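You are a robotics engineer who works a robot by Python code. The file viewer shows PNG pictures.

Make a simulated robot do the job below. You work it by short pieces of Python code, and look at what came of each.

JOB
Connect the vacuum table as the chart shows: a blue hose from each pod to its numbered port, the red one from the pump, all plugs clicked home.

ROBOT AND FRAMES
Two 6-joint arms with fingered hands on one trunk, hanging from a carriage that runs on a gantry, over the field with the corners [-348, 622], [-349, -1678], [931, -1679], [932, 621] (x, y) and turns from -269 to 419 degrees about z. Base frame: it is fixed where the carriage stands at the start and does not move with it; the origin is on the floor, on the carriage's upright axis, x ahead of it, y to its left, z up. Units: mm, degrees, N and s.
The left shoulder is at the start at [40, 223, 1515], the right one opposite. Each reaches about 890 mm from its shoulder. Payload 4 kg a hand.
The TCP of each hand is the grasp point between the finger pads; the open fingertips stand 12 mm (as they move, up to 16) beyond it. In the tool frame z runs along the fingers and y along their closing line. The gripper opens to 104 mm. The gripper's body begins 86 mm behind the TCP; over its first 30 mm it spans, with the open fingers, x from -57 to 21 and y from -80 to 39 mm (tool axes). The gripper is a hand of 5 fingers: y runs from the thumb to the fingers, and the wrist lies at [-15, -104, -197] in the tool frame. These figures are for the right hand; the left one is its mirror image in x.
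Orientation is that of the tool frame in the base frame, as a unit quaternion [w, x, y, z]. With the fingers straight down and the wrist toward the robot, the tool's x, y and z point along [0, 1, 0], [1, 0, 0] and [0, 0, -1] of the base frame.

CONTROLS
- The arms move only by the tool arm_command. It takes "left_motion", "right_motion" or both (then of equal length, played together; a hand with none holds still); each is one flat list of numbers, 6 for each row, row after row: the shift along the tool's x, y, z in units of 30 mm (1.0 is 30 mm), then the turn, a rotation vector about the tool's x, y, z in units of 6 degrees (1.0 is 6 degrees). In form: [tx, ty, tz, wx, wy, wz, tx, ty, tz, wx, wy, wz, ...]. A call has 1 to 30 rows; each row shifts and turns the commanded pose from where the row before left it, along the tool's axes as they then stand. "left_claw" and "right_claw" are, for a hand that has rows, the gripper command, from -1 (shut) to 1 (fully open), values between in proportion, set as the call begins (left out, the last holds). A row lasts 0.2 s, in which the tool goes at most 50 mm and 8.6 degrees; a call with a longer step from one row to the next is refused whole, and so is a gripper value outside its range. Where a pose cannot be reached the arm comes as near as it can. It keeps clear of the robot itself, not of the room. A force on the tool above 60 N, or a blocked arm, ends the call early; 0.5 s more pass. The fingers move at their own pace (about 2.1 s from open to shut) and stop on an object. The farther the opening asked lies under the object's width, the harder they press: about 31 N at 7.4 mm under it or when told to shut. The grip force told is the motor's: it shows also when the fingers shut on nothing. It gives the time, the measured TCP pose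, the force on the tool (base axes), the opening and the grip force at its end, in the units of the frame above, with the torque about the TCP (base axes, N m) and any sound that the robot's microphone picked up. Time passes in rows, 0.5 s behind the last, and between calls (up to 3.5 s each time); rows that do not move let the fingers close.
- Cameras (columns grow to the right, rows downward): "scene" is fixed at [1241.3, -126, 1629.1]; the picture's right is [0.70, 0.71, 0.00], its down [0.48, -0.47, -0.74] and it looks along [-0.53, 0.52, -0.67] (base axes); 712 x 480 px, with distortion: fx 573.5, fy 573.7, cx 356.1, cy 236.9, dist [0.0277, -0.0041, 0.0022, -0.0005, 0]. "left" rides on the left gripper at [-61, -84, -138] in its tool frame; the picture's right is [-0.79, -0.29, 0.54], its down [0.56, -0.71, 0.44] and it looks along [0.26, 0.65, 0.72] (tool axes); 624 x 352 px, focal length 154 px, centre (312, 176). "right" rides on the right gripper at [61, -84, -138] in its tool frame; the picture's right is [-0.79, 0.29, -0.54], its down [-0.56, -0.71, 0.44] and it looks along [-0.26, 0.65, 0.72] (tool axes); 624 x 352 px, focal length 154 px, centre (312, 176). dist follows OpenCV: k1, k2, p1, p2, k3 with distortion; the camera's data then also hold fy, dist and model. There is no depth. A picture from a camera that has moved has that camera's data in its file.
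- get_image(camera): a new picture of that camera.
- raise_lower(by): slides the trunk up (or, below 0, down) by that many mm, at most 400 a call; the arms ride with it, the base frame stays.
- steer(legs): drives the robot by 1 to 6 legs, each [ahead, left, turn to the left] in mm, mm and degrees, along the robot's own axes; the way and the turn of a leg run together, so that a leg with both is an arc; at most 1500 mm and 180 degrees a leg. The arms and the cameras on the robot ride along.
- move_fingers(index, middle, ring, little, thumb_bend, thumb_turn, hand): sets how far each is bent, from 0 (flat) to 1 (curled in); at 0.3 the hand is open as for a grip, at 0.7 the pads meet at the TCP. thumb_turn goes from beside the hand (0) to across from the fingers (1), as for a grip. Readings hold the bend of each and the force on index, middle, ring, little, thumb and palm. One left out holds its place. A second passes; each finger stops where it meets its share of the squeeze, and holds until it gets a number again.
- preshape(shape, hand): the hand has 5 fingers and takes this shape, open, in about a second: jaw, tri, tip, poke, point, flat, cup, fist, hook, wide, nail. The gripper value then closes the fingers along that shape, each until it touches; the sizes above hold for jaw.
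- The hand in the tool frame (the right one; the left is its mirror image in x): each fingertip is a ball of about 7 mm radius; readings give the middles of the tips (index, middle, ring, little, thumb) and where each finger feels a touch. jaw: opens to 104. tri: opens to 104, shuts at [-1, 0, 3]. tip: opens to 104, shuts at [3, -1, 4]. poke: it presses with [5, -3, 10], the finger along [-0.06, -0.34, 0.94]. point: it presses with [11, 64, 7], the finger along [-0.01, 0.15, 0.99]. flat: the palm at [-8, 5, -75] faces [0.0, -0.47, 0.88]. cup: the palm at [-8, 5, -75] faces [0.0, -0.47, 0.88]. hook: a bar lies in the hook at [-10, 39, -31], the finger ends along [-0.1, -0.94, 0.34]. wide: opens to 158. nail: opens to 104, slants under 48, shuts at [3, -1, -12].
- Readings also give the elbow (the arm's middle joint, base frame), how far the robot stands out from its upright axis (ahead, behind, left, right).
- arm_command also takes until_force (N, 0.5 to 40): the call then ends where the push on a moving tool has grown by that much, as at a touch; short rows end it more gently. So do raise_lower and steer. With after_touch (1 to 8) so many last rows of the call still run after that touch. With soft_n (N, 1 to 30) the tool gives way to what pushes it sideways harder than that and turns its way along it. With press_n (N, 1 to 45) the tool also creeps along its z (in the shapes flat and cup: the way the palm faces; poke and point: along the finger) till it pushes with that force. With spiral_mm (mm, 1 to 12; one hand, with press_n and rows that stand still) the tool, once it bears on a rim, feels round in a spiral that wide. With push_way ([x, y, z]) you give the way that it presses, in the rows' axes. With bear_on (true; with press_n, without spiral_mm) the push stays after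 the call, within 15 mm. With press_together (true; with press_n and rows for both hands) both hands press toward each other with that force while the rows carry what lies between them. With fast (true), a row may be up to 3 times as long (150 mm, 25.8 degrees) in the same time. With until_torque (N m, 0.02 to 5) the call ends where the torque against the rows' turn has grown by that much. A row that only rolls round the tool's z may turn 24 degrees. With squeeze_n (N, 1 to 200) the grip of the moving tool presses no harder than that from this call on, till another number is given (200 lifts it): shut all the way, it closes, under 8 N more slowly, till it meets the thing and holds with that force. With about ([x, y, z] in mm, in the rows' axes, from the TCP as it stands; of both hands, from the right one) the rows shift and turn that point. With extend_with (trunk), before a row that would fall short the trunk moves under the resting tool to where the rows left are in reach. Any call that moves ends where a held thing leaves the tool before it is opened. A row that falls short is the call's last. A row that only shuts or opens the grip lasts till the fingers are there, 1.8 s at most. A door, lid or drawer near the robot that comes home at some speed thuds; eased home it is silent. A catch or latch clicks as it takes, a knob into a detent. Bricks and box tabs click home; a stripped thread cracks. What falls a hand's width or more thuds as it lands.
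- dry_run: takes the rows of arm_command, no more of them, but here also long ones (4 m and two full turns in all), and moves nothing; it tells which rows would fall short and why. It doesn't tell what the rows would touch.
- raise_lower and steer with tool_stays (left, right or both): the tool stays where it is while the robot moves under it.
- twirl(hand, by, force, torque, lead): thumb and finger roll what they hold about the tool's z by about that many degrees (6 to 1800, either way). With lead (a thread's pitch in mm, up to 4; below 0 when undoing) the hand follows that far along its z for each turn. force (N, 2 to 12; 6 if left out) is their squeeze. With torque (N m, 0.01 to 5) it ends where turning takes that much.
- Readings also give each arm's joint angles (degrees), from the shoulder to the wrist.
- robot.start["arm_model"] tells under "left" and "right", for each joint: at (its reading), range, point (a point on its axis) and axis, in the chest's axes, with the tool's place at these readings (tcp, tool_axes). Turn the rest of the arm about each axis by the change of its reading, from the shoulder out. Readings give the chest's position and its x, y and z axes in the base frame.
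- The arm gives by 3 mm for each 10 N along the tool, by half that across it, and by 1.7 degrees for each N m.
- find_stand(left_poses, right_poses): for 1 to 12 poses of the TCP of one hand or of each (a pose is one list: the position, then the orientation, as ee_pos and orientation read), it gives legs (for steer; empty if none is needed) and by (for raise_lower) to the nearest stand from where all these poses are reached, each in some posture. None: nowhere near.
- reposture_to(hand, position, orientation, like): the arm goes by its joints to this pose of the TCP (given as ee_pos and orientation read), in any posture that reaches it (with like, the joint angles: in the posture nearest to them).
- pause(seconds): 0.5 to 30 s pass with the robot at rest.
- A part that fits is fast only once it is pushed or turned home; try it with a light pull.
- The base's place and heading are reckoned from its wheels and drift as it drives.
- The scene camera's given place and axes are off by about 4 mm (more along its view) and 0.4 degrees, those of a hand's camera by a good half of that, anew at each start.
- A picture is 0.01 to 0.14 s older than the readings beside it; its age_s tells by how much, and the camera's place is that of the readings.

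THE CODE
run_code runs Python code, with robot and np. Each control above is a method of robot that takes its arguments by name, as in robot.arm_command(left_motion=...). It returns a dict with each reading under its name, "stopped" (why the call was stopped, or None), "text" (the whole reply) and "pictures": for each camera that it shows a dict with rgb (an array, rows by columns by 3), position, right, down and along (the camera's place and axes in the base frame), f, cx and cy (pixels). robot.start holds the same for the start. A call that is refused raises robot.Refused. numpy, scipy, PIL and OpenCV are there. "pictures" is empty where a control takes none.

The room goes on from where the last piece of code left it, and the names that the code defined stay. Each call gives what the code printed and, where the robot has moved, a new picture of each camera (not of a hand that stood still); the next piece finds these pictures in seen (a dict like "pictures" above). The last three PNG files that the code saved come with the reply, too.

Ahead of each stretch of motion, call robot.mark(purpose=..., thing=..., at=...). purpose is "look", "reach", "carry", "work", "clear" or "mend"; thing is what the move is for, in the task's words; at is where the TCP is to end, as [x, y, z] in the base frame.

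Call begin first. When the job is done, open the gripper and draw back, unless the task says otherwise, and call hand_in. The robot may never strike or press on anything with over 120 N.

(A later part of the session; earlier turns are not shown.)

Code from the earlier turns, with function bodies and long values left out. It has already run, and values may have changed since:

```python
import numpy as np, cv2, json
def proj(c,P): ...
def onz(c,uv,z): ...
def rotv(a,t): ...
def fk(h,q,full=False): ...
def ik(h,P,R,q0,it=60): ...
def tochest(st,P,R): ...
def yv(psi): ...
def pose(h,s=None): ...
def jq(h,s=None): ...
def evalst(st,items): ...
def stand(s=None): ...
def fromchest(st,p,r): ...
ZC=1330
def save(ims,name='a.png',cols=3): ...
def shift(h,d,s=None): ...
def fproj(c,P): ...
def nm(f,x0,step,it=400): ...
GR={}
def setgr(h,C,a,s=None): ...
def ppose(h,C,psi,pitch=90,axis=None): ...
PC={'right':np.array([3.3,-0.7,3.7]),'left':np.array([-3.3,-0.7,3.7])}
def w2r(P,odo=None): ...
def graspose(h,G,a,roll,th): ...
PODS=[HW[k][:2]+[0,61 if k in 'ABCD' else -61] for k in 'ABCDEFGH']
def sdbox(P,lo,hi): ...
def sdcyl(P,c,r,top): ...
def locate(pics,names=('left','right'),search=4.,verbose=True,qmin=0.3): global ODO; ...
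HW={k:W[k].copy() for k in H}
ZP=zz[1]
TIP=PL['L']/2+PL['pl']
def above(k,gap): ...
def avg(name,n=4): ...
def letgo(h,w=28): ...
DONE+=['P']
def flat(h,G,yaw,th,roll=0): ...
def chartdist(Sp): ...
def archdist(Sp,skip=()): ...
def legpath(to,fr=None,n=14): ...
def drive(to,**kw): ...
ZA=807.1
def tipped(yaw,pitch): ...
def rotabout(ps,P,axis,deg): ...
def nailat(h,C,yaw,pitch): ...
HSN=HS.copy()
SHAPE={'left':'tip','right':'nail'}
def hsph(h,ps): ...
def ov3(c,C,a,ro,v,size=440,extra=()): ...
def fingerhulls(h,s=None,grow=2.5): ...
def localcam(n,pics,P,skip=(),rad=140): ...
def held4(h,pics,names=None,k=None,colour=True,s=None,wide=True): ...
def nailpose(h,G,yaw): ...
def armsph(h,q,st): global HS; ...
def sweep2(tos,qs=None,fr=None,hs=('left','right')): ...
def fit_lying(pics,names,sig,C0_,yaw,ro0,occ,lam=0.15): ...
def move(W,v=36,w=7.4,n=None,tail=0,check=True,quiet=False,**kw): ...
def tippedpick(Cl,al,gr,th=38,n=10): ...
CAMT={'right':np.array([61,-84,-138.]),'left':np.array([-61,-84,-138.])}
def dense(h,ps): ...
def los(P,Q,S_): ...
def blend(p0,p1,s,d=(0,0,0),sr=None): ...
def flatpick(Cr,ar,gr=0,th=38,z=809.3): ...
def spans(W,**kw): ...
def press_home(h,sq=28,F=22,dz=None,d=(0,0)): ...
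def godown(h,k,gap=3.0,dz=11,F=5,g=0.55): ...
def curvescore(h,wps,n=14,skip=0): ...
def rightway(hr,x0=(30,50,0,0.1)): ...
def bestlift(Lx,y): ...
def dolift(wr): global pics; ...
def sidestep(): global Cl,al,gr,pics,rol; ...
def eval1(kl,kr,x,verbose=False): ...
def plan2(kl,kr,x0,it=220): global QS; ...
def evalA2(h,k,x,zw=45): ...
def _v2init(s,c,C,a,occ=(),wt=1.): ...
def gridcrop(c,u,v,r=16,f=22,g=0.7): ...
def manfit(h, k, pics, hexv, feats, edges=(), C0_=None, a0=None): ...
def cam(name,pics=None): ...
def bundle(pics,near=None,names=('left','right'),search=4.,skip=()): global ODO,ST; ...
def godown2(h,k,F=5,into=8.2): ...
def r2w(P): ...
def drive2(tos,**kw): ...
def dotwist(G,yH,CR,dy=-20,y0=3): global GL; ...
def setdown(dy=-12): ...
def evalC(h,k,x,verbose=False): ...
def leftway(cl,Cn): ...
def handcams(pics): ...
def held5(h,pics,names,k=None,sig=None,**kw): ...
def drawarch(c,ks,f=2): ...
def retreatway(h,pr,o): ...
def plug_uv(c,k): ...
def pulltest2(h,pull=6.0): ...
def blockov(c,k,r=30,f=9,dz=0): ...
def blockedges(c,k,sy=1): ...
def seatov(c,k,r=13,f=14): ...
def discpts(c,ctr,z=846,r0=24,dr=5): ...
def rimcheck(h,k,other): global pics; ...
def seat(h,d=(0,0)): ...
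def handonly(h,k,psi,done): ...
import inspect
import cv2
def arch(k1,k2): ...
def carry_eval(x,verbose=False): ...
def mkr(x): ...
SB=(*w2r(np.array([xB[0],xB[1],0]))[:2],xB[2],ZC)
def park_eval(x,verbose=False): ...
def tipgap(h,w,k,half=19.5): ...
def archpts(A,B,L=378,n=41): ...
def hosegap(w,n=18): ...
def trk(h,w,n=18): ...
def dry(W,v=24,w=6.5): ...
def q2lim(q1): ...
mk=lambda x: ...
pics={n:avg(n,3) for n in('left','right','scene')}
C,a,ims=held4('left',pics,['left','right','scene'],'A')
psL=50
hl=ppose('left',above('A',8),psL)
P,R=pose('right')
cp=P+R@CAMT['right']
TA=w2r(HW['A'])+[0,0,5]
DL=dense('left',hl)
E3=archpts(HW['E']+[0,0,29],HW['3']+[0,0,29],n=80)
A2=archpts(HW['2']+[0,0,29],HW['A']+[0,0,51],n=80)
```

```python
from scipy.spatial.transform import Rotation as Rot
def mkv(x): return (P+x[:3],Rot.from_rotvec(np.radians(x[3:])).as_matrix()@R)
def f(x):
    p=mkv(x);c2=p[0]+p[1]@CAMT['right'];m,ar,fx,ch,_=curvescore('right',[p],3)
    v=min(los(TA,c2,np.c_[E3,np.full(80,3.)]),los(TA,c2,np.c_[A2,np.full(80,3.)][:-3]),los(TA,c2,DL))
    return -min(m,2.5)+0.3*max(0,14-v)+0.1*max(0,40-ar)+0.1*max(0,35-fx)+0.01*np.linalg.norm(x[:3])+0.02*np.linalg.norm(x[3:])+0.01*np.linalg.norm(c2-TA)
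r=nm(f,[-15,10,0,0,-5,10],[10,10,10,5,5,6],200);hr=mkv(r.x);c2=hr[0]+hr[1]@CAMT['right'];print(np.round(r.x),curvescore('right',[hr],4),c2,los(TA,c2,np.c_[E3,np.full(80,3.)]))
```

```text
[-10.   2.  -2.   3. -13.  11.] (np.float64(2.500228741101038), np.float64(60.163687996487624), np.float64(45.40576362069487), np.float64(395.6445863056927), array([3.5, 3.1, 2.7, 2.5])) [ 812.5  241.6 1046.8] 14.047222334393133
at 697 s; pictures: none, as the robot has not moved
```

```python
robot.mark(purpose='carry',thing='blue hose, plug to pod A',at=[float(x) for x in hl[0]])
move({'left':[blend(pose('left'),hl,0.6,(0,0,3),0.6),hl],'right':[hr]},v=14,w=4.5,tail=1)
pics={n:avg(n,4) for n in('left','right','scene')}
bundle(pics,'A')
C,a,ims=held4('left',pics,['left','right','scene'],'A',colour=False,wide=False);save(ims)
```

```text
t 697.9 stopped: None | base [469.2, 41.8, 54.9] chest [466.7, 43.9, 1330.4]
  left pos [839.7, 604.1, 880.6] F [-0.2, 0.2, -0.8] M [0.0, 0.04, 0.0] w 8.9 grip 22.1 ff [20.9, 0.0, 0.0, 0.0, 20.9, 0.0] q [ 41.8 -12.2  48.3  23.1 -58.2   9. ]
  right pos [873.3, 316.7, 904.6] F [-0.4, -0.6, -0.8] M [-0.03, -0.02, 0.01] w 23.5 grip 0.0 ff [0.0, 0.0, 0.0, 0.0, 0.0, 0.0] q [-10.6  -8.3 121.4   8.4 -62.1  25. ]
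   > left_touch: [[-5.3, 5.5, 3.3], -, -, -, [-1.1, -9.7, 3.1]]
   > left joints allow a turn about the tool's z of: [30.0, -50.0]
   > right joints allow a turn about the tool's z of: [0.0, -150.0]
left tcp corr [-0.9  1.1 -0.4] rot [0.05, 0.05, 0.0]
right tcp corr [ 0.3 -0.7 -0.8] rot [-0.04, -0.03, -0.06]
ODO [0.66, -0.56, 0.04] l1(0.1,-0.0) lF(0.4,-0.3) r1(0.1,0.5) rA(-0.3,-0.1)
  local right [-0.05, -0.18] 1
  local scene [0.04, -0.01] 1
fit C [841.1 600.4 876.2] axis [   1.   -2. -100.] roll -60 offs [ 0.2 -0.2 -0.1  0.3 -0.   0. ] score 403 | alts [(392, [-0.0, 0.3, 0.3]), (395, [-0.0, 0.0, -0.0])]
  tool C [-1.3 -1.6  6.3] axis [58. 13. 80.] back 3.1 off [-0.4  0.7 -0. ] tilt 1.2 tip-hole [1.3 0.3 7.6]
at 698 s; pictures: scene, right, left, a.png
```

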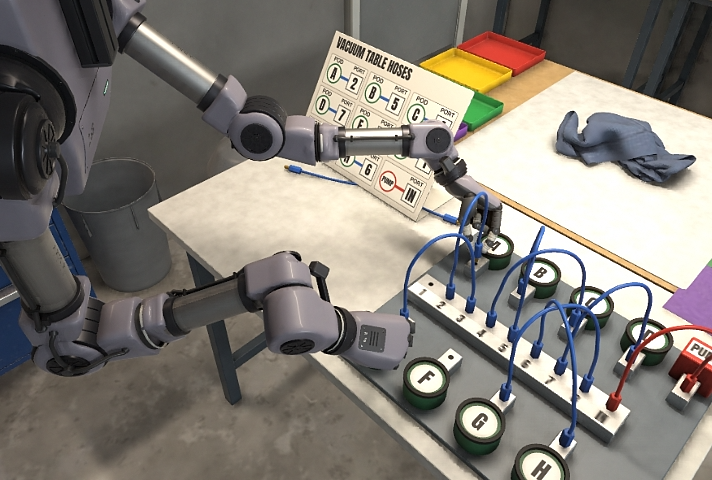

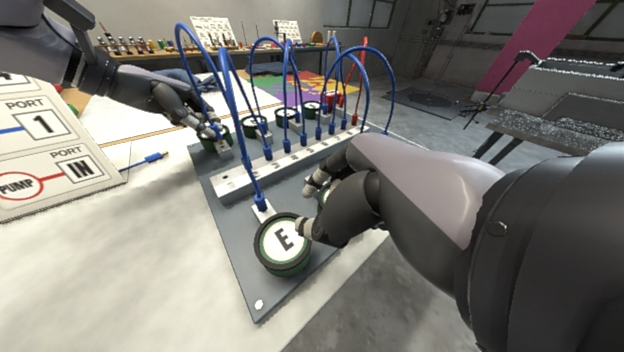

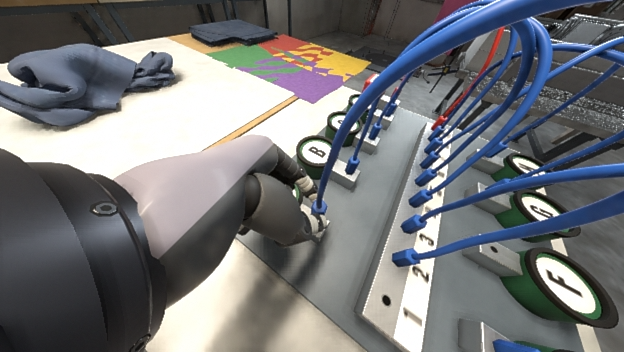

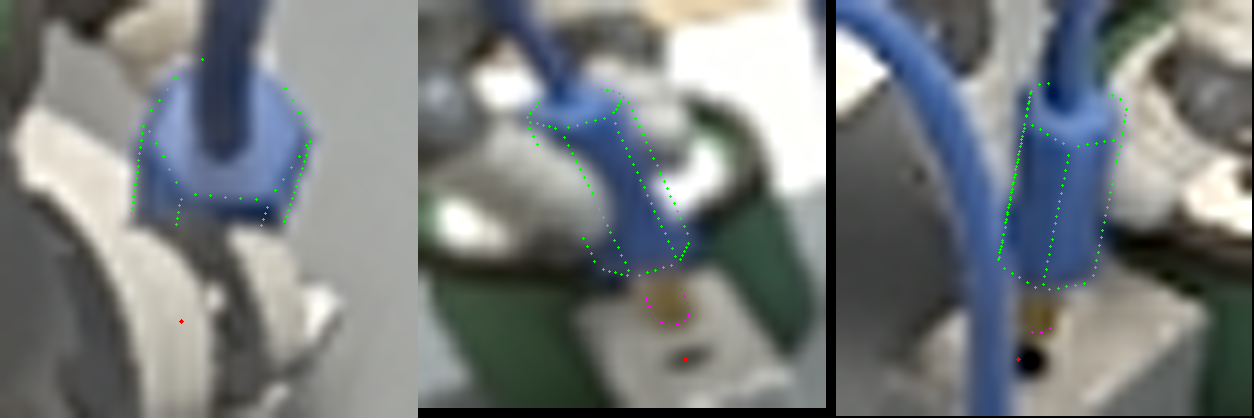

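```python
H_=w2r(HW['A']);obs={}
for n in('scene','right'):
    c=localcam(n,pics,H_,skip=('A',))[0];u=fproj(c,H_)[0];g=pics[n]['rgb'].astype('f')
    f_=16;x0,y0=int(u[0])-6,int(u[1])-6;sub=cv2.resize(g[y0:y0+13,x0:x0+13].max(2),None,fx=f_,fy=f_,interpolation=cv2.INTER_CUBIC)
    yy,xx=np.mgrid[:13*f_,:13*f_];U=x0+(xx+0.5)/f_-0.5;V=y0+(yy+0.5)/f_-0.5
    win=np.hypot(U-u[0]-(0.8 if n=='scene' else 0),V-u[1])<(1.9 if n=='scene' else 2.2);win&=V>u[1]-1.3
    mn=sub[win].min();w=np.clip(mn+0.45*(np.percentile(sub[win],90)-mn)-sub,0,None)*win;uu=np.array([(U*w).sum(),(V*w).sum()])/w.sum()
    obs[n]=(c,uu);print(n,u,uu,'on plane',onz(c,uu,ZP) if True else '')
from scipy.optimize import least_squares
rr=least_squares(lambda x:np.concatenate([(fproj(c,np.r_[x,ZP])[0]-uu) for c,uu in obs.values()]),H_[:2]);print(rr.x,rr.fun,'stored',H_,'tip',C+a*TIP)
```

```text
local scene [0.04, -0.01] 1
scene [474.6 263.2] [475.5 263.3] on plane [841.5 600.6 839.8]
  local right [-0.05, -0.18] 1
right [222.  146.2] [222.  146.4] on plane [839.8 598.6 839.8]
[840.8 600.5] [-0.3 -0.1  0.2 -0.5] stored [840.1 599.6 839.8] tip [841.3 599.9 847.4]
at 698 s; pictures: none, as the robot has not moved
```

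```python
HW['A']=HW['A']+[0.8,0.7,0]
setgr('left',C,a)
r=godown2('left','A')
```

```text
err [-0.5  0.4 -7.6]
t 699.9 stopped: None | base [469.3, 41.8, 54.9] chest [466.7, 44.1, 1330.3]
  left pos [838.4, 604.5, 865.1] F [-0.4, -0.2, 3.1] M [-0.03, 0.04, 0.02] w 8.9 grip 22.5 ff [21.0, 0.0, 0.0, 0.0, 21.4, 0.0] q [ 42.7 -11.8  44.3  24.6 -55.3   7.3]
   > left_touch: [[-4.8, 5.5, 2.3], -, -, -, [-0.8, -9.0, 3.5]]
   > left joints allow a turn about the tool's z of: [20.0, -50.0]
depth 7.5 tiperr [-0.1  1.1  7.5] dist 23.4
at 700 s; pictures: scene, left
```

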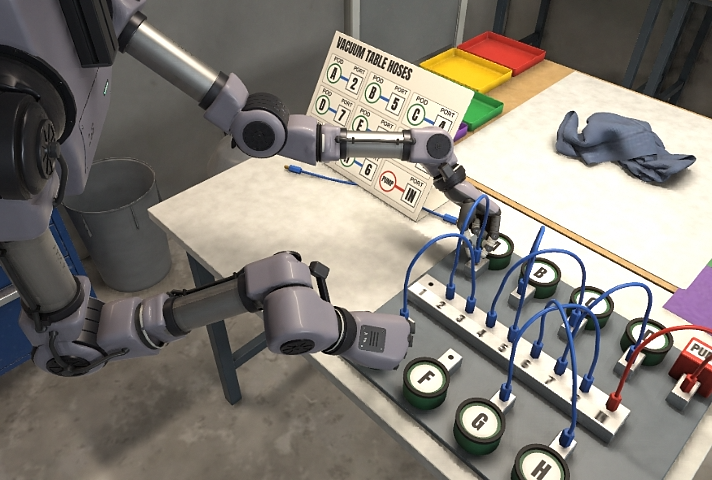

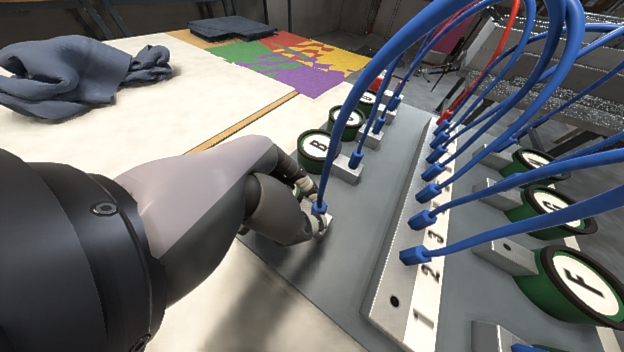

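```python
ok=seat('left')
```

```text
t 702.3 stopped: None | base [469.2, 41.8, 54.9] chest [466.9, 44.4, 1330.5]
  left pos [841.2, 606.6, 855.0] F [-3.5, -6.1, 20.8] M [-0.18, 0.06, -0.01] w 10.4 grip 27.5 ff [25.7, 0.1, 0.0, 0.1, 33.3, 0.0] q [ 44.4 -11.4  39.1  26.6 -52.1   5.2]
   > left_touch: [[-4.1, 2.4, 1.5], -, -, -, [-1.3, -10.7, 3.2]]
   > left joints allow a turn about the tool's z of: [10.0, -40.0]
   > heard: snap
left tips [-6.   6.2  2. ] [ -0.5 -14.9   3.1] bend [0.71, 1.0, 1.0, 1.0, 0.63, 1.0] ff [25.7, 0.1, 0.0, 0.1, 33.3, 0.0] w 10.4 grip 27.5 ['left_touch: [[-4.1, 2.4, 1.5], -, -, -, [-1.3, -10.7, 3.2]]']
depth 17.6
pull 14.3 mm: F [2.3, -0.9, -3.9] depth 17.6 -> 14.3 w 9.0 []
at 703 s; pictures: scene, left
```

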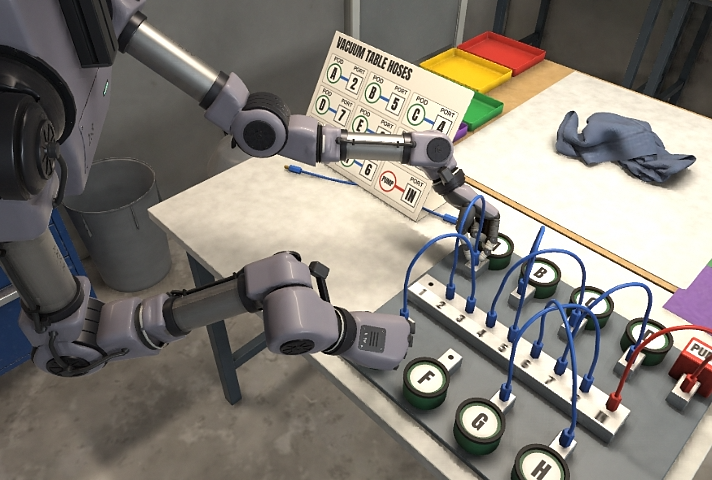

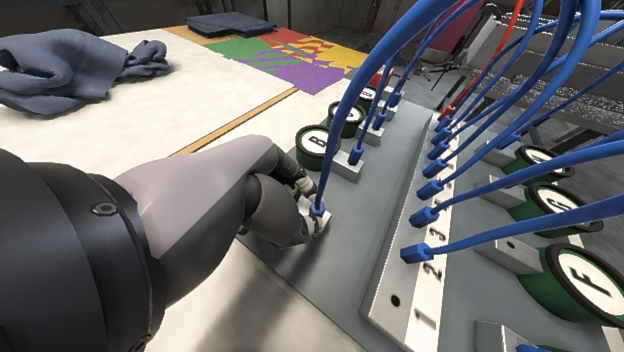

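```python
DONE.append('A')
pics={n:avg(n,8) for n in('right','scene')}
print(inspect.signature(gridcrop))
def crop(p,x0,y0,x1,y1,f): return cv2.resize(np.clip(p['rgb'],0,255).astype('uint8')[y0:y1,x0:x1],None,fx=f,fy=f,interpolation=cv2.INTER_CUBIC)
save([crop(pics['scene'],275,130,485,235,7),crop(pics['right'],60,120,190,210,8)])
```

```text
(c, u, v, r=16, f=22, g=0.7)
at 703 s; pictures: none, as the robot has not moved
```

```python
from PIL import Image
Image.fromarray(crop(pics['scene'],275,130,485,235,6)).save('s1.png');Image.fromarray(crop(pics['right'],60,120,190,210,8)).save('s2.png')
```

```text
at 703 s; pictures: s1.png, s2.png
```

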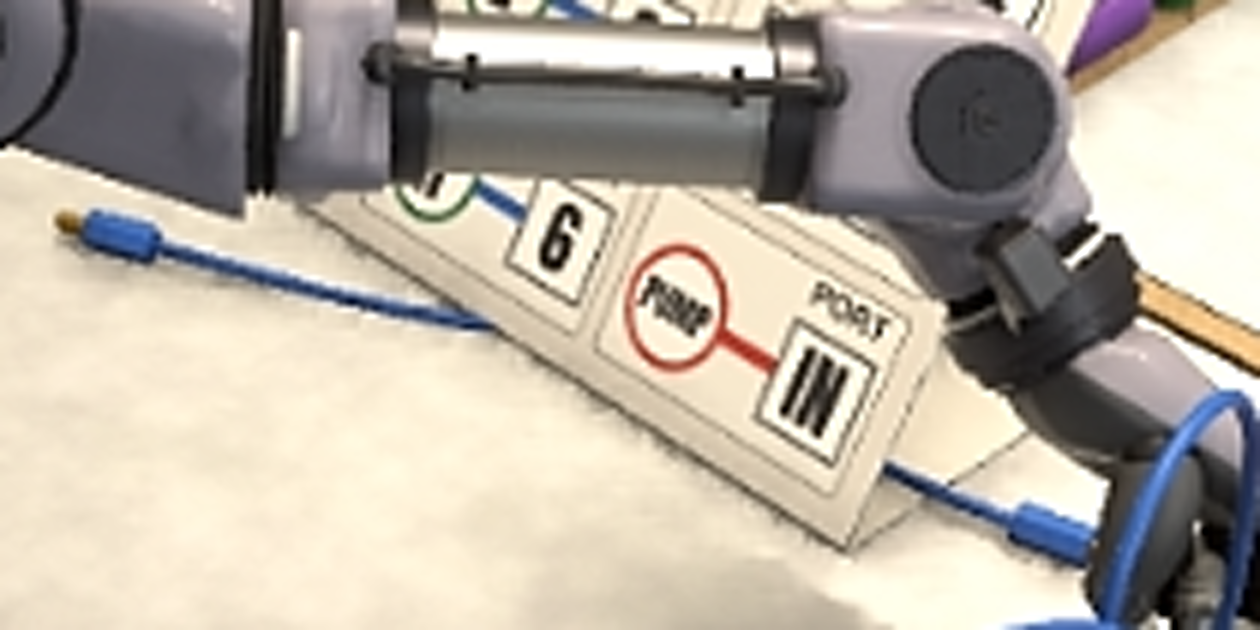

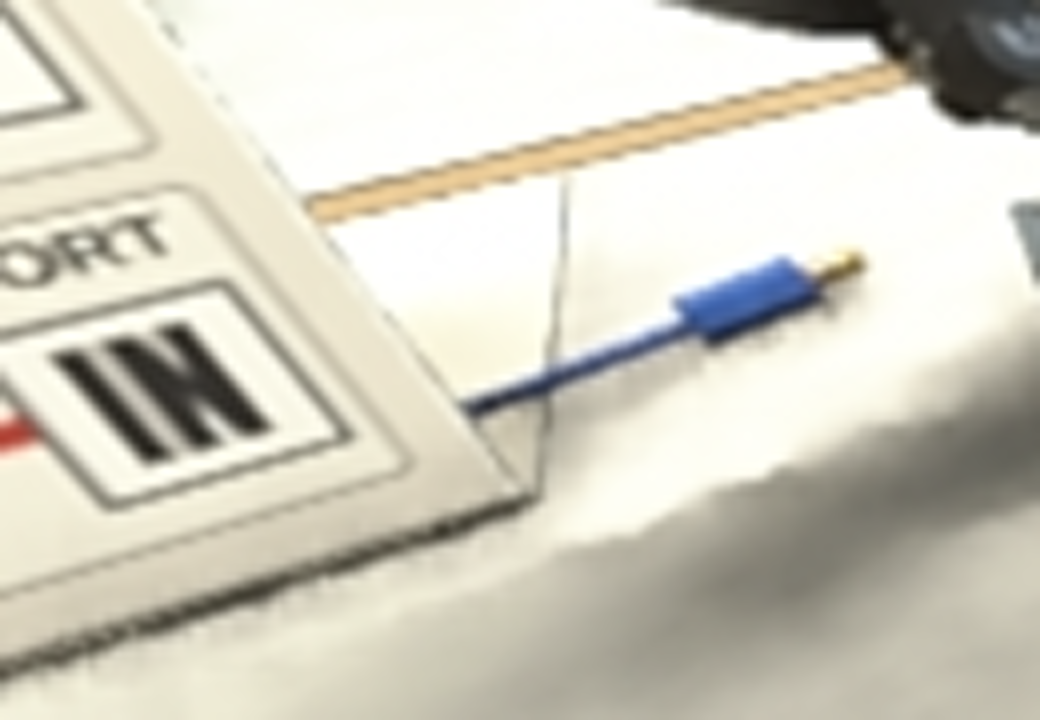

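```python
import dis,io
def brief_dis(f):
    o=[]
    for i in dis.get_instructions(f):
        if i.opname in('RESUME','PUSH_NULL','POP_TOP','CACHE','EXTENDED_ARG'): continue
        n=i.opname
        if n.startswith('LOAD'): o.append(i.argrepr.replace(' + NULL|self','').replace(' + NULL','').replace('NULL + ',''))
        elif n.startswith('STORE'): o.append('=>'+i.argrepr+('[]' if 'SUBSCR' in n else '')+';\n')
        elif n=='BINARY_OP': o.append(i.argrepr)
        elif n=='BINARY_SUBSCR': o.append('[]')
        elif n.startswith('CALL'): o.append('call%s'%i.arg)
        else: o.append(n.lower()+str(i.arg or ''))
    print(' '.join(o))
brief_dis(flatpick);print('-----');brief_dis(tippedpick)
```

```text
np degrees np arctan2 ar 1 [] ar 0 [] call2 call1 =>yaw;
 yv yaw call1 =>a, Cr;
 3.5 a * - =>G, z;
 G 2 =>[];
 flat 'right' G, yaw th, gr call5 =>gp;
 robot mark 'reach' 'blue hose, right plug' gp 0 [] get_iter x swap2 build_list swap2 get_iter for_iter14 =>x;
 float x call1 list_append2 jump_backward16 end_for swap2 =>x;
 ('purpose', 'thing', 'at') call3 gp 0 [] build_list (3, 0, 14) list_extend1 + gp 1 [] build_tuple2 gp 0 [] build_list (0, 0, 2.0) list_extend1 + gp 1 [] build_tuple2 build_list2 =>way;
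 pathclear 'right' pose 'right' call1 build_list1 way + call2 move 'right' way build_map1 6 True ('n', 'quiet') call3 G pinch 'right' call1 - =>e;
 print 'err' e np round tips 'right' call1 0 4 build_list2 [] 1 call2 tolist call0 ST 'right_gripper_width' [] ST 'right_contact_force' [] call5 np linalg norm ST 'right_contact_force' [] call1 4 compare_op148 pop_jump_if_true35 np linalg norm e call1 6 compare_op148 pop_jump_if_false12 print 'check' call1 return_const upd robot arm_command lin 'right' np array build_list (0, 0, -2.2) list_extend1 call1 0.5 e build_list (0, 0, -2.2) list_extend1 - * + build_list1 (0, 0, 0) build_list1 4 * + call2 -1 16 ('right_motion', 'right_claw', 'squeeze_n') call3 call1 =>r;
 brief r 'right' build_list1 call2 fing 'right' call1 contacts 'right' call1 print pinch 'right' call1 G - 'dist %.1f' tipdist 'right' call1 % call2 setgr 'right' pinch 'right' call1 3.5 a * + 0 0 pinch 'right' call1 2 [] 808.2 - build_list3 - a call3 return_const swap2 swap2 =>x;
 reraise
-----
Cl 4.5 al * - =>G;
 max G 2 [] abs gr call1 20 compare_op18 pop_jump_if_false55 809.6 19 np sin np radians abs gr call1 call1 call1 * + jump_forward4 G 2 [] call2 G 2 =>[];
 graspose 'left' G, al gr, th call5 =>gp;
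 graspose 'left' G build_list (3, 1, 34) list_extend1 + al, gr th 6 + call5 gp 0 [] build_list (0, 0, 2.5) list_extend1 + gp 1 [] build_tuple2 build_list2 =>way;
 move 'left' way build_map1 n claw 25 call1 True ('n', 'left_claw', 'quiet') call4 G pinch 'left' call1 - =>e;
 print 'err' e np round tips 'left' call1 0 4 build_list2 [] 1 call2 tolist call0 ST 'left_gripper_width' [] ST 'left_contact_force' [] call5 upd robot arm_command lin 'left' np array build_list (0, 0, -2.5) list_extend1 call1 0.5 e build_list (0, 0, -2.5) list_extend1 - * + build_list1 (0, 0, 0) build_list1 4 * + call2 -1 14 ('left_motion', 'left_claw', 'squeeze_n') call3 call1 =>r;
 brief r 'left' build_list1 call2 fing 'left' call1 contacts 'left' call1 print pinch 'left' call1 G - 'dist %.1f' tipdist 'left' call1 % call2 setgr 'left' pinch 'left' call1 4.5 al * + al call3 avg 'left' 2 call2 avg 'right' 2 call2 ('left', 'right') build_const_key_map2 =>pics;
 plugnow 'left' call1 unpack_sequence2 =>C, a;
 save ('left', 'right') get_iter n swap2 build_list swap2 get_iter for_iter54 =>n;
 ov2 gam cam n, pics call2 0.75 call2 C, a rol tips 'left' call1 0 4 build_list2 [] call5 list_append2 jump_backward56 end_for swap2 =>n;
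 call1 return_const swap2 swap2 =>n;
 reraise
at 703 s; pictures: none, as the robot has not moved
```

```python
print(PC,HSN.shape if hasattr(HSN,'shape') else len(HSN))
c=cam('scene',pics)
px=lambda x,y:np.array([275+(x+0.5)/6-0.5,130+(y+0.5)/6-0.5])
for nm_,p,z in(('Lbody',px(121,236),807),('Ltip',px(57,221),807),('hose',px(300,287),803.5),('hose',px(480,321),803.5),('hose',px(890,467),803.5),('Rback',px(1015,524),807),('corner',px(850,550),800),('edge',px(310,212),800)):
    print(nm_,r2w(onz(c,p,z)))
c=cam('right',pics);px=lambda x,y:np.array([60+(x+0.5)/8-0.5,120+(y+0.5)/8-0.5])
for nm_,p,z in(('Rbody',px(748,300),807),('Rtip',px(865,260),807),('hose',px(470,410),803.5),('corner',px(540,497),800),('foot',px(568,178),800)):
    print(nm_,r2w(onz(c,p,z)))
```

```text
{'right': array([ 3.3, -0.7,  3.7]), 'left': array([-3.3, -0.7,  3.7])} (24, 4)
Lbody [315.7 580.6 807. ]
Ltip [289.2 568.6 807. ]
hose [389.4 612.4 803.5]
hose [456.6 648.4 803.5]
hose [631.3 694.9 803.5]
Rback [688. 699. 807.]
corner [649.9 650.6 800. ]
edge [349.8 654.  800. ]
Rbody [700.3 703.9 807. ]
Rtip [729.7 707.3 807. ]
hose [636.7 695.6 803.5]
corner [650.2 648.7 800. ]
foot [653.1 833.5 800. ]
at 703 s; pictures: none, as the robot has not moved
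```

```python
from scipy.optimize import minimize
from scipy.interpolate import CubicSpline
pts=np.array([[700.5,702],[634,694.5],[457,646],[389,613],[315.7,580.6]]);s_=np.r_[0,np.cumsum(np.linalg.norm(np.diff(pts,axis=0),axis=1))];print(s_)
N=16;cs=CubicSpline(s_,pts,bc_type=((1,-yv(7)[:2]),(1,yv(204)[:2])));X0=cs(np.linspace(0,s_[-1],N+1));dl=s_[-1]/N
th0=np.unwrap(np.arctan2(*np.diff(X0,axis=0).T[::-1]))
def simdrag(path,Lg=150,mu=0.8,mp=90,air=3):
    th=th0.copy();w=np.full(N+1,dl);w[-1]=mp;w[:air]=0;X=None
    def shape(p,t): return p+np.vstack([[0,0],np.cumsum(dl*np.c_[np.cos(t),np.sin(t)],0)])
    X=shape(np.array(path[0][:2]),th)
    for A,B in zip(path[:-1],path[1:]):
        A,B=np.array(A,float),np.array(B,float);n=int(np.linalg.norm((B-A)[:2])/8)+2
        for s in np.linspace(0,1,n+1)[1:]:
            p=A+(B-A)*s;tb=np.radians(p[2]+180);tb+=2*np.pi*np.round((th[0]-tb)/2/np.pi)
            def E(t):
                Y=shape(p[:2],t);D=Y-X;r=np.sqrt((D**2).sum(1)+0.01);k=np.diff(np.r_[tb,t]);kk=np.r_[2,np.ones(N-1)]*Lg**3/dl
                e=0.5*(kk*k*k).sum()+mu*(w*r).sum();F=mu*w[:,None]*D/r[:,None];Fs=np.cumsum(F[::-1],0)[::-1][1:]
                g=kk*k-np.r_[(kk*k)[1:],0]+dl*(-np.sin(t)*Fs[:,0]+np.cos(t)*Fs[:,1]);return e/1e4,g/1e4
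            th=minimize(E,th,jac=True,method='BFGS').x;X=shape(p[:2],th)
    return X,np.degrees(th)%360
for Lg in(110,160,220):
  for path in([(700.5,702,7),(712,640,0),(718,480,-18)],[(700.5,702,7),(712,640,0),(720,430,-25)],[(700.5,702,7),(712,640,0),(700,520,-12),(735,490,-14)],[(700.5,702,7),(712,640,0),(720,380,-30)]):
    X,t=simdrag(path,Lg);print(Lg,path[-1],'left plug',np.round(X[-1]),'yaw',np.round(t[[-1,-3,-6,-9,0]]),'ymax %.0f'%X[:,1].max())
```

```text
[  0.   66.9 250.4 326.  406.2]
110 (718, 480, -18) left plug [336. 598.] yaw [180. 177. 168. 158. 158.] ymax 598
110 (720, 430, -25) left plug [356. 601.] yaw [167. 165. 159. 151. 152.] ymax 601
110 (735, 490, -14) left plug [345. 596.] yaw [173. 172. 167. 162. 164.] ymax 596
110 (720, 380, -30) left plug [380. 598.] yaw [156. 155. 150. 145. 147.] ymax 598
160 (718, 480, -18) left plug [333. 606.] yaw [169. 168. 164. 160. 160.] ymax 606
160 (720, 430, -25) left plug [355. 608.] yaw [159. 158. 156. 152. 154.] ymax 608
160 (735, 490, -14) left plug [345. 605.] yaw [165. 165. 164. 163. 165.] ymax 605
160 (720, 380, -30) left plug [380. 602.] yaw [150. 150. 148. 145. 148.] ymax 602
220 (718, 480, -18) left plug [335. 615.] yaw [163. 163. 161. 160. 161.] ymax 615
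220 (720, 430, -25) left plug [358. 614.] yaw [154. 154. 153. 152. 154.] ymax 614
220 (735, 490, -14) left plug [346. 607.] yaw [163. 163. 163. 163. 165.] ymax 607
220 (720, 380, -30) left plug [382. 606.] yaw [147. 146. 146. 145. 149.] ymax 606
at 703 s; pictures: none, as the robot has not moved
```

```python
def arcpath(A,B,n=6):
    A,B=np.array(A,float),np.array(B,float);t=np.radians(B[2]-A[2]);Rm=lambda a:np.array([[np.cos(a),-np.sin(a)],[np.sin(a),np.cos(a)]])
    c=np.linalg.solve(np.eye(2)-Rm(t),B[:2]-Rm(t)@A[:2]);return [(*(c+Rm(t*s)@(A[:2]-c)),A[2]+(B[2]-A[2])*s) for s in np.linspace(0,1,n)]
for B in([715,400,-22],[715,350,-28],[710,310,-33],[725,300,-33]):
  path=arcpath([700.5,702,7],B);print(B,'xmax %.0f'%max(p[0] for p in path))
  for Lg in(110,200):
    X,t=simdrag(path,Lg);G=np.r_[X[-1],809.6];SHAPE['left']='tip'
    print('   ',Lg,'left plug',np.round(X[-1]),'yaw',np.round(t[[-1,-3,-6,-9,0]]),'ymax %.0f'%X[:,1].max(),'chart %.0f'%chartdist(hsph('left',flat('left',G,t[-1],38))))
S=hsph('right',nailpose('right',[697,701.5,807],7));SHAPE['right']='nail';S=hsph('right',nailpose('right',[697,701.5,807],7));print('nail chart',chartdist(S));print(np.round(S));SHAPE['right']='tip'
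```

```text
[715, 400, -22] xmax 728
    110 left plug [369. 605.] yaw [161. 159. 152. 144. 153.] ymax 605 chart 12
    200 left plug [368. 611.] yaw [149. 149. 147. 147. 156.] ymax 611 chart 12
[715, 350, -28] xmax 735
    110 left plug [400. 603.] yaw [150. 149. 143. 137. 147.] ymax 603 chart 18
    200 left plug [399. 604.] yaw [140. 140. 139. 139. 150.] ymax 604 chart 20
[710, 310, -33] xmax 739
    110 left plug [424. 596.] yaw [143. 141. 137. 131. 142.] ymax 596 chart 27
    200 left plug [421. 595.] yaw [134. 134. 133. 133. 145.] ymax 595 chart 31
[725, 300, -33] xmax 749
    110 left plug [444. 592.] yaw [140. 139. 135. 130. 142.] ymax 592 chart 32
    200 left plug [440. 588.] yaw [133. 133. 132. 133. 145.] ymax 588 chart 38
nail chart 30.07891391745079
[[697. 722. 808.   8.]
 [698. 737. 815.   8.]
 [698. 742. 825.   9.]
 [698. 746. 832.  10.]
 [696. 736. 851.  10.]
 [694. 725. 871.  12.]
 [698. 681. 806.   8.]
 [695. 665. 812.  10.]
 [695. 663. 843.  13.]
 [716. 734. 823.   9.]
 [713. 718. 823.   8.]
 [711. 702. 823.   8.]
 [734. 722. 833.   8.]
 [728. 697. 832.   8.]
 [752. 707. 841.   8.]
 [745. 690. 841.   7.]
 [752. 704. 858.   9.]
 [750. 699. 876.  11.]
 [734. 716. 870.  11.]
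 [742. 665. 902.  14.]
 [731. 636. 921.  20.]
 [706. 623. 942.  35.]
 [701. 587. 985.  48.]
 [629. 622. 929.  16.]]
at 703 s; pictures: none, as the robot has not moved
```

```python
def twistR(Q,yaw,roll,dz=22,pitch=-8):
    Q=np.array([Q[0],Q[1],ZA+dz]);return rotabout(nailat('right',Q,yaw,pitch),Q,yv(yaw),-roll)
def fixdist2(S_):
    P=S_[:,:3];d=[sdcyl(P,c,37,846) for c in PODS]+[sdbox(P,(792,455,700),(1200,513,ZP)),sdbox(P,(765,275,700),(1300,720,815))]+[sdcyl(P,HW[k],8,ZP+29) for k in DONE]
    return (np.min(d,0)-S_[:,3]).min()
def standfor(st,A,B):
    t=B[2]-A[2];d=rotv([0,0,1],t)[:2,:2]@(np.array(st[:2])-A[:2]);return (B[0]+d[0],B[1]+d[1],st[2]+t,ZC)
R9=np.array([700.5,702,807.1]);G9=R9-3.5*yv(7)
qN=[25,-11.6,56.7,27.7,-44.9,-28.3];qN2=[25,-11.6,56.7,-27.7,-44.9,28.3]
print(jq('right'),jq('left'))
for q in(qN,qN2):
    P,R=fromchest((0,0,90,ZC),*fk('right',q));print(P,R[:,2],R[:,1])
P,R=fromchest((0,0,90,ZC),*fk('left',qN2));print(P,R[:,2],R[:,1])
```

```text
[-10.6  -8.3 121.5   8.4 -62.3  25.1] [ 43.  -11.8  42.5  24.9 -54.1   6.8]
[ 42.1 605.3 766.5] [-0.4  0.  -0.9] [-0.4  0.9  0.2]
[182.9 635.  793.8] [-0.   0.1 -1. ] [0.2 1.  0.1]
[-183.   634.9  793.6] [ 0.   0.1 -1. ] [-0.2  1.   0.1]
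at 703 s; pictures: none, as the robot has not moved
```

```python
qF=[38,-14.4,13.7,-95.6,-61.4,63.6];qT=[40,-17.8,34.4,-43.9,-61.1,16.4]
def withshape(h,s,fn):
    o=SHAPE[h];SHAPE[h]=s
    try: return fn()
    finally: SHAPE[h]=o
Lp=np.array([424,595,809.6]);yLp=139
def eval9(x,verbose=False):
    Sa=(x[0],x[1],x[2],ZC);M=np.array([x[3],x[4],x[5]]);B=np.array([712,308,x[6]]);Sb=standfor(Sa,M,B)
    pn=nailpose('right',G9,7);pm=nailat('right',[M[0],M[1],ZA+20],M[2],-4)
    ma,qa=evalst(Sa,[('right',[pn,pm],qN2)])
    mt,qt=evalst(Sb,[('right',[twistR(B,-43,31),nailpose('right',[B[0],B[1],ZA],-43)],qN2)])
    mf,qf=evalst(Sb,[('left',[flat('left',Lp+[0,0,14],yLp,38),flat('left',Lp,yLp,38)],qF)])
    Ct=np.array([B[0]-12,B[1]+12,815.7]);at=tipped(-45,28);mp,qp=evalst(Sb,[('right',[graspose('right',Ct-4.5*at,at,21,38)],qT)])
    Ss=withshape('right','nail',lambda:[armsph('right',qa[1],s) for s in legpath(Sb,Sa,7)]+[armsph('right',qa[0],Sa)])
    ar=min(map(archdist,Ss));fx=min(map(fixdist2,Ss));ch=min(map(chartdist,Ss))
    if verbose: print(np.round(x),'Sb',np.round(Sb),'marg pinch %.1f twist %.1f flat %.1f tipped %.1f arch %.0f fix %.0f chart %.0f'%(ma,mt,mf,mp,ar,fx,ch),np.round(qa[0]),np.round(qt[0]),np.round(qf[1]),np.round(qp[0]))
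    return -min(ma,4)*0.5-min(mt,4)*0.5-min(mf,3)-min(mp,3)+0.2*max(0,30-ar)+0.2*max(0,20-fx)+0.2*max(0,28-ch)+0.2*max(0,x[1]-90)+0.2*max(0,Sb[1]-90)+0.02*abs(x[3]-705)+0.01*abs(x[4]-610)+0.05*abs(x[5]+3)+0.05*abs(x[6]+38)
x0=[465,10,84,703,625,-3,-40];eval9(x0,True)
r=nm(eval9,x0,[20,20,4,8,15,4,4],320);eval9(r.x,True);x9=r.x
```

```text
[465  10  84 703 625  -3 -40] Sb [ 152.  -40.   47. 1330.] marg pinch -0.4 twist -17.2 flat -2.1 tipped 4.1 arch 52 fix 15 chart 30 [ 56.  -9.   2. -32. -18.  35.] [ 71. -12.   2. -28. -49.  39.] [  58.  -12.    2. -102.  -61.   85.] [ 43. -18.  27. -46. -59.  23.]
[460.  25.  85. 708. 639.  -1. -45.] Sb [ 111.   31.   41. 1330.] marg pinch 1.9 twist 3.9 flat 2.0 tipped 3.0 arch 46 fix 10 chart 30 [ 41.  -9.  31. -19. -33.  20.] [ 55. -11.  14. -25. -62.  22.] [ 41. -16.   8. -94. -67.  68.] [ 38. -17.  38. -43. -59.  11.]
at 703 s; pictures: none, as the robot has not moved
```

```python
Sa=(*w2r(np.array([461,27,0.]))[:2],85.0,ZC);st0=stand();SbP=standfor(Sa,np.array([708,639,-1]),np.array([712,308,-45]))
def relP(st,ah,rt,z): return np.array([st[0],st[1],z])+yv(st[2])*ah+yv(st[2]-90)*rt
def rcarry(x,st): return nailat('right',relP(st,x[0],x[1],x[2]),st[2]+x[3],x[4])
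def f(x,v=False):
    p=rcarry(x,st0);m,ar,fx,ch,ms=curvescore('right',[p],6);q,e=ik('right',*tochest(st0,*p),jq('right'),40)
    Ss=[armsph('right',q,s) for s in legpath(Sa,st0,8)];a2=min(map(archdist,Ss));f2=min(map(fixdist2,Ss))
    if v: print(np.round(x),'m %.1f arch %.0f %.0f fix %.0f %.0f'%(m,ar,a2,fx,f2),np.round(q),ms)
    return -min(m,2.5)+0.2*max(0,40-min(ar,a2))+0.2*max(0,30-min(fx,f2))-0.01*x[0]+0.02*abs(x[3]+78)+0.02*abs(x[4])
r=nm(f,[380,195,890,-80,10],[20,15,15,8,8],200);f(r.x,True);xr=r.x;prc=rcarry(xr,st0)
def lcarry(x,st): return graspose('left',relP(st,x[0],-x[1],x[2]),tipped(st[2]+x[3],x[4]),0,38)
o=pose('left')[1]@np.array([0,0,-1.]);o[2]=0;o/=np.linalg.norm(o);print(o)
for x in([500,240,890,98,30],[490,230,890,98,45],[480,200,890,98,55]):
    p=lcarry(x,st0);w=[shift('left',o*13+[0,0,15]),blend(pose('left'),p,0.3,(0,-5,22),0.25),p];print(x,np.round(p[0]),curvescore('left',w,14,skip=2))
```

```text
[369. 204. 900. -78.  14.] m 2.5 arch 68 40 fix 42 30 [-17.  -8. 130.   4. -76.   4.] [2.9 3.2 3.3 3.2 3.  2.5]
[-0.6  0.8  0. ]
[500, 240, 890, 98, 30] [556. 592. 895.] (np.float64(-10.801254770930592), np.float64(28.821309660367355), np.float64(28.133749727867276), np.float64(65.3340643218966), array([ 10.1,   6.2,   2.3,  -0.3,  -2.2,  -4.2,  -6.2,  -7.6,  -8.6,  -9.6, -10.2, -10.6, -10.8, -10.7]))
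[490, 230, 890, 98, 45] [557. 579. 894.] (np.float64(-7.933330029453106), np.float64(20.621417890177142), np.float64(20.27858319756801), np.float64(67.623400498472), array([10.4,  7.4,  3.9,  1.4, -0.4, -2.4, -4.3, -5.4, -6.4, -7. , -7.5, -7.8, -7.9, -7.7]))
[480, 200, 890, 98, 55] [575. 554. 894.] (np.float64(-9.149762708779317), np.float64(16.14558948769703), np.float64(16.21079092626899), np.float64(76.47300555671501), array([10.6,  7.7,  4.1,  1.4, -0.7, -2.9, -4.8, -6. , -7.1, -7.9, -8.5, -9. , -9.1, -8.9]))
at 703 s; pictures: none, as the robot has not moved
```

```python
pF=flat('left',Lp+[0,0,34],yLp,38)
def fl(x,v=False):
    p=lcarry(x,st0);m,q=evalst(st0,[('left',[p],[25,-10,65,-40,-60,25])]);q=q[0]
    Ss=[armsph('left',q,s) for s in legpath(Sa,st0,6)+legpath(SbP,Sa,6)];ch=min(map(chartdist,Ss));pb=lcarry(x,SbP)
    d=np.linalg.norm(pb[0]-pF[0]);an=np.degrees(np.linalg.norm(Rot.from_matrix(pb[1].T@pF[1]).as_rotvec()))
    if v: print(np.round(x),'m %.1f chart %.0f d %.0f ang %.0f'%(m,ch,d,an),np.round(q),p[0],pb[0])
    return -min(m,3)+0.2*max(0,50-ch)+0.012*d+0.02*an+0.02*abs(x[2]-895)
r=nm(fl,[540,280,895,92,50],[20,20,10,8,10],200);fl(r.x,True);xl=r.x;plc=lcarry(xl,st0)
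p0=pose('left');mkl=lambda x:[shift('left',o*13+[x[4],0,15]),blend(p0,plc,0.3,x[:3],np.clip(x[3],0,1)),plc];x0=np.array([0,5,22,0.15,-3])
def f(x):
    m,ar,fx,ch,ms=curvescore('left',mkl(x),14,skip=1);return -min(m,1.5)+0.1*max(0,30-ar)+0.1*max(0,25-fx)+0.2*max(0,45-ch)+0.1*np.sum(((x-x0)/[12,12,8,0.15,2])**2)
r=nm(f,x0,[8,8,6,0.1,1],90);wl=mkl(r.x);print(np.round(r.x,1),[np.round(w[0]) for w in wl],curvescore('left',wl,14,skip=1))
print(dry({'left':wl,'right':[prc]},36,7.4))
```

```text
[534. 219. 895.  72.  50.] m 3.0 chart 50 d 84 ang 56 [ 11.  -8. 103.  -5. -77.  -8.] [591.8 609.7 898.7] [366.7 559.  898.7]
[ 2.9  6.7 24.7  0.2 -3.7] [array([828., 612., 873.]), array([768., 611., 895.]), array([592., 610., 899.])] (np.float64(1.7754443774260533), np.float64(13.341343792572719), np.float64(10.526024722705905), np.float64(45.00921557730547), array([10.6,  9.1,  7.5,  6.2,  5.3,  4.5,  3.8,  3.1,  2.4,  1.8,  1.9,  2. ,  2.4,  3. ]))
every row is in reach
at 703 s; pictures: scene
```

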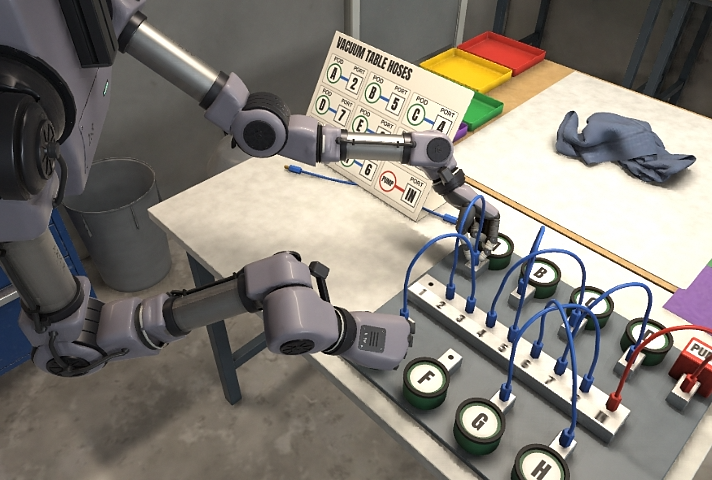

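```python
tipgap('left',wl,'A')
robot.mark(purpose='clear',thing='blue hose plug in pod A',at=[float(x) for x in plc[0]])
letgo('left',23)
wl=[shift('left',o*13+[-3.7,0,15])]+wl[1:]
r=move({'left':wl,'right':[prc]},v=34,w=7)
sweep2(Sa)
```

```text
[[ 7.  8.  9. 10. 10. 15. 16. 19. 23. 27. 33. 38. 44.]
 [22. 29. 32. 33. 33. 33. 33. 34. 37. 40. 43. 47. 52.]
 [ 4.  5.  8. 12. 16. 26. 31. 37. 44. 50. 57. 64. 70.]
 [21. 24. 28. 32. 36. 41. 47. 53. 59. 65. 72. 78. 85.]]
open 21.8 705.3
t 707.6 stopped: None | base [469.3, 41.8, 54.9] chest [466.6, 44.6, 1330.4]
  left pos [590.8, 612.5, 900.3] F [0.5, 0.0, 0.6] M [-0.01, 0.02, -0.03] w 21.6 grip 0.1 ff [0.0, 0.1, 0.0, 0.0, 0.0, 0.0] q [ 11.2  -7.4 102.8  -4.2 -76.3  -8. ]
  right pos [846.5, 229.6, 887.7] F [0.8, 0.2, -0.5] M [0.03, 0.0, -0.01] w 23.5 grip 0.1 ff [0.0, 0.0, 0.0, 0.1, 0.1, 0.0] q [-17.2  -8.5 130.3   3.8 -75.9   4.2]
   > left joints allow a turn about the tool's z of: [100.0, -10.0]
   > right joints allow a turn about the tool's z of: [0.0, -120.0]
 sweep left chart 49 arches [203, 229, 254, 279, 305, 330, 355, 380, 404, 424] min 204 fixed 72
 sweep right chart 249 arches [115, 98, 81, 66, 53, 43, 39, 41, 43, 41] min 39 fixed 30
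at 708 s; pictures: scene, right, left
```

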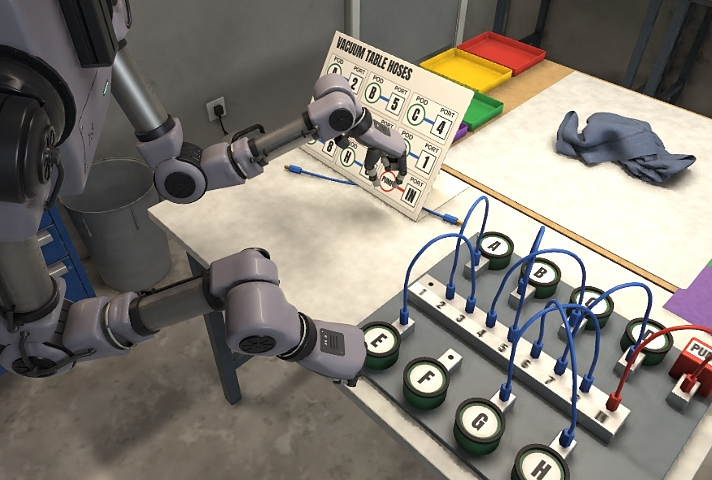

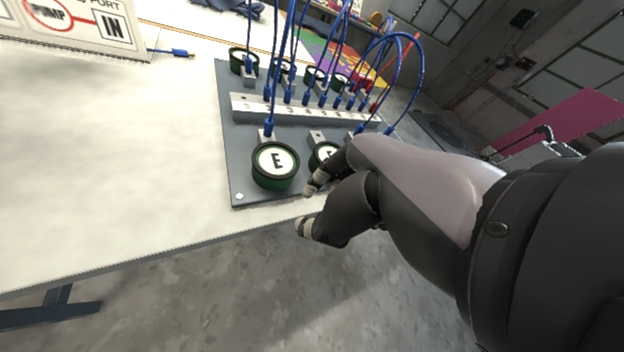

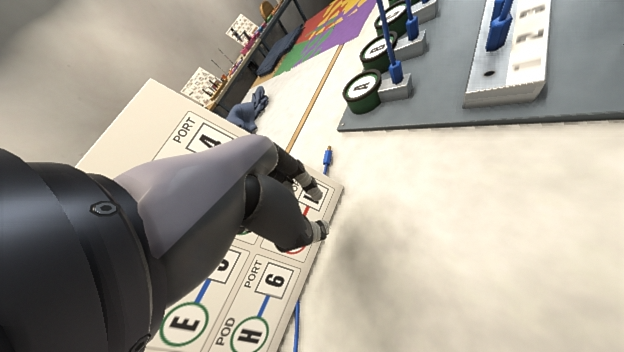

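```python
pics={n:avg(n,3) for n in('left','right','scene')};bundle(pics,'1')
C9,a9,ro9,ims=fit_lying(pics,['left','scene','right'],[0.4,0.8,0.8],w2r(R9),7,0,fingerhulls('left'));save(ims)
R9w=r2w(C9);y9=np.degrees(np.arctan2(a9[1],a9[0]));print(R9w,y9)
c=cam('left',pics)
for uv in([337,131],[623,119]): print(r2w(onz(c,np.array(uv,float),800)))
c=cam('right',pics)
for uv in([232,208],[215,59]): print(r2w(onz(c,np.array(uv,float),805)))
robot.mark(purpose='reach',thing='blue hose for pod F, right plug',at=[float(x) for x in nailpose('right',w2r(G9),7)[0]])
drive(Sa)
```

```text
left tcp corr [-0.1  0.4 -0.4] rot [0.02, 0.03, 0.03]
right tcp corr [ 0.6 -0.4 -1. ] rot [-0.05, 0.0, -0.03]
ODO [0.48, -0.39, -0.01] l1(0.0,-0.0) r1(-0.0,0.1) rF(0.1,0.9)
fit C [701.5 703.1 807.5] axis [97. 25. -1.] roll 4 offs [-0.1 -0.2  0.2 -0.1  0.1  0.5] score 463 | alts [(413, [-0.0, -0.1, -0.2]), (409, [-0.1, 0.4, -0.4]), (393, [0.0, -0.2, 0.3]), (377, [-0.1, 0.1, -0.7])]
Traceback (most recent call last):
  File "code410", line 2, in <module>
    C9,a9,ro9,ims=fit_lying(pics,['left','scene','right'],[0.4,0.8,0.8],w2r(R9),7,0,fingerhulls('left'));save(ims)
                  ~~~~~~~~~^^^^^^^^^^^^^^^^^^^^^^^^^^^^^^^^^^^^^^^^^^^^^^^^^^^^^^^^^^^^^^^^^^^^^^^^^^^^^
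  File "code172", line 12, in fit_lying
    return C,a,ro,[ov3(c,C,a,ro,v,size=520,extra=tips('right')[[0,4]]) for c,v in zip(cs,vs)]
                   ~~~^^^^^^^^^^^^^^^^^^^^^^^^^^^^^^^^^^^^^^^^^^^^^^^^
  File "code134", line 67, in ov3
    im,o=crop(gam(c,0.75),C+a*6,r,f);P,_,ids=v.samples(C,a,ro)
         ~~~~^^^^^^^^^^^^^^^^^^^^^^^
TypeError: crop() missing 2 required positional arguments: 'y1' and 'f'
at 708 s; pictures: none, as the robot has not moved
```

```python
crop2=crop
import linecache,re,gc
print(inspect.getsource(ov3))
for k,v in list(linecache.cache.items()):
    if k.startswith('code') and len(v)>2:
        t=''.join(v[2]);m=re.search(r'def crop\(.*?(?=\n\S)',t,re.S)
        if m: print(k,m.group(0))
print([f for f in gc.get_objects() if inspect.isfunction(f) and f.__name__=='crop' and f.__module__!='PIL.Image'])
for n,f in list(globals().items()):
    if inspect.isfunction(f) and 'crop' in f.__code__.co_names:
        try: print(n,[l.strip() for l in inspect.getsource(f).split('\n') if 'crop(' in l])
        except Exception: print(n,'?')
```

```text
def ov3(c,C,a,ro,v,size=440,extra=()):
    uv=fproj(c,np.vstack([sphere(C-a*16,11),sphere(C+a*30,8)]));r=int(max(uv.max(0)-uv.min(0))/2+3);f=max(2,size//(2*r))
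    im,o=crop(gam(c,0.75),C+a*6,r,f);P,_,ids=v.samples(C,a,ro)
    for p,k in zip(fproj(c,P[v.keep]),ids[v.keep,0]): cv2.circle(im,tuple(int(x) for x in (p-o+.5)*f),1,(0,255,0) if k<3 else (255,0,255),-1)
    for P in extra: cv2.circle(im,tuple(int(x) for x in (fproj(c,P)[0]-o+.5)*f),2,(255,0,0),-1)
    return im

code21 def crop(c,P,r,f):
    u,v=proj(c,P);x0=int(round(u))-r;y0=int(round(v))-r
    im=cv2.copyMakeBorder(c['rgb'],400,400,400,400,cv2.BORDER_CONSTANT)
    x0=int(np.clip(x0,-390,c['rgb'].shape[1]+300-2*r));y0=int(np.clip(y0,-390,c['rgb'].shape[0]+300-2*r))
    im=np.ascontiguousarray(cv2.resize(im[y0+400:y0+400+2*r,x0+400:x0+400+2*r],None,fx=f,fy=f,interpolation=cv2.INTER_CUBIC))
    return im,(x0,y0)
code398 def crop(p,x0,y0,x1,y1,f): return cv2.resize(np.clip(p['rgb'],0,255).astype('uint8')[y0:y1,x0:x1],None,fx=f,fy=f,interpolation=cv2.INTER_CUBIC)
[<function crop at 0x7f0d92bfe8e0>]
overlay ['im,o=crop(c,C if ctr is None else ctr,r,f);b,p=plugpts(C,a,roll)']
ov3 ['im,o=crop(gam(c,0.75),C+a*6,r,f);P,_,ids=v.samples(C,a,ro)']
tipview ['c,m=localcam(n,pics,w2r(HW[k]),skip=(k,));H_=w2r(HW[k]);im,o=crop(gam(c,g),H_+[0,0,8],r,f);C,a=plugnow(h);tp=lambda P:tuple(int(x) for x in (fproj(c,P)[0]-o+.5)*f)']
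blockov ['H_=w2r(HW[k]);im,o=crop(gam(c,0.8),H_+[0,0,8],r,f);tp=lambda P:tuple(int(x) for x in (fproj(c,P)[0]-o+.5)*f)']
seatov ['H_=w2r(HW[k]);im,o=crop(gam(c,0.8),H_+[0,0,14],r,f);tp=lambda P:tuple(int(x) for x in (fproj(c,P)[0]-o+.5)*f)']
at 708 s; pictures: none, as the robot has not moved
```

```python
def crop(c,P,r,f):
    u,v=proj(c,P);x0=int(round(u))-r;y0=int(round(v))-r
    im=cv2.copyMakeBorder(c['rgb'],400,400,400,400,cv2.BORDER_CONSTANT)
    x0=int(np.clip(x0,-390,c['rgb'].shape[1]+300-2*r));y0=int(np.clip(y0,-390,c['rgb'].shape[0]+300-2*r))
    im=np.ascontiguousarray(cv2.resize(im[y0+400:y0+400+2*r,x0+400:x0+400+2*r],None,fx=f,fy=f,interpolation=cv2.INTER_CUBIC))
    return im,(x0,y0)
C9,a9,ro9,ims=fit_lying(pics,['left','scene','right'],[0.4,0.8,0.8],w2r(R9),12,0,fingerhulls('left'));save(ims)
R9w=r2w(C9);y9=np.degrees(np.arctan2(a9[1],a9[0]));print(R9w,y9)
c=cam('left',pics)
for uv in([337,131],[623,119]): print(r2w(onz(c,np.array(uv,float),800)))
c=cam('right',pics)
for uv in([232,208],[215,59]): print(r2w(onz(c,np.array(uv,float),805)))
```

```text
fit C [701.3 703.4 807.5] axis [97. 25. -1.] roll 0 offs [-0.2 -0.3  0.3 -0.  -0.   0.5] score 445 | alts [(407, [0.2, -0.1, -0.4]), (410, [-0.7, 1.3, -0.3]), (390, [0.4, -0.9, 0.2]), (400, [0.2, 0.0, -0.9])]
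[701.8 703.  807.5] 14.5001944732316
[775.8 714.7 800. ]
[771.3 403.9 800. ]
[771.5 279.1 805. ]
[774.7 711.3 805. ]
at 708 s; pictures: a.png
```

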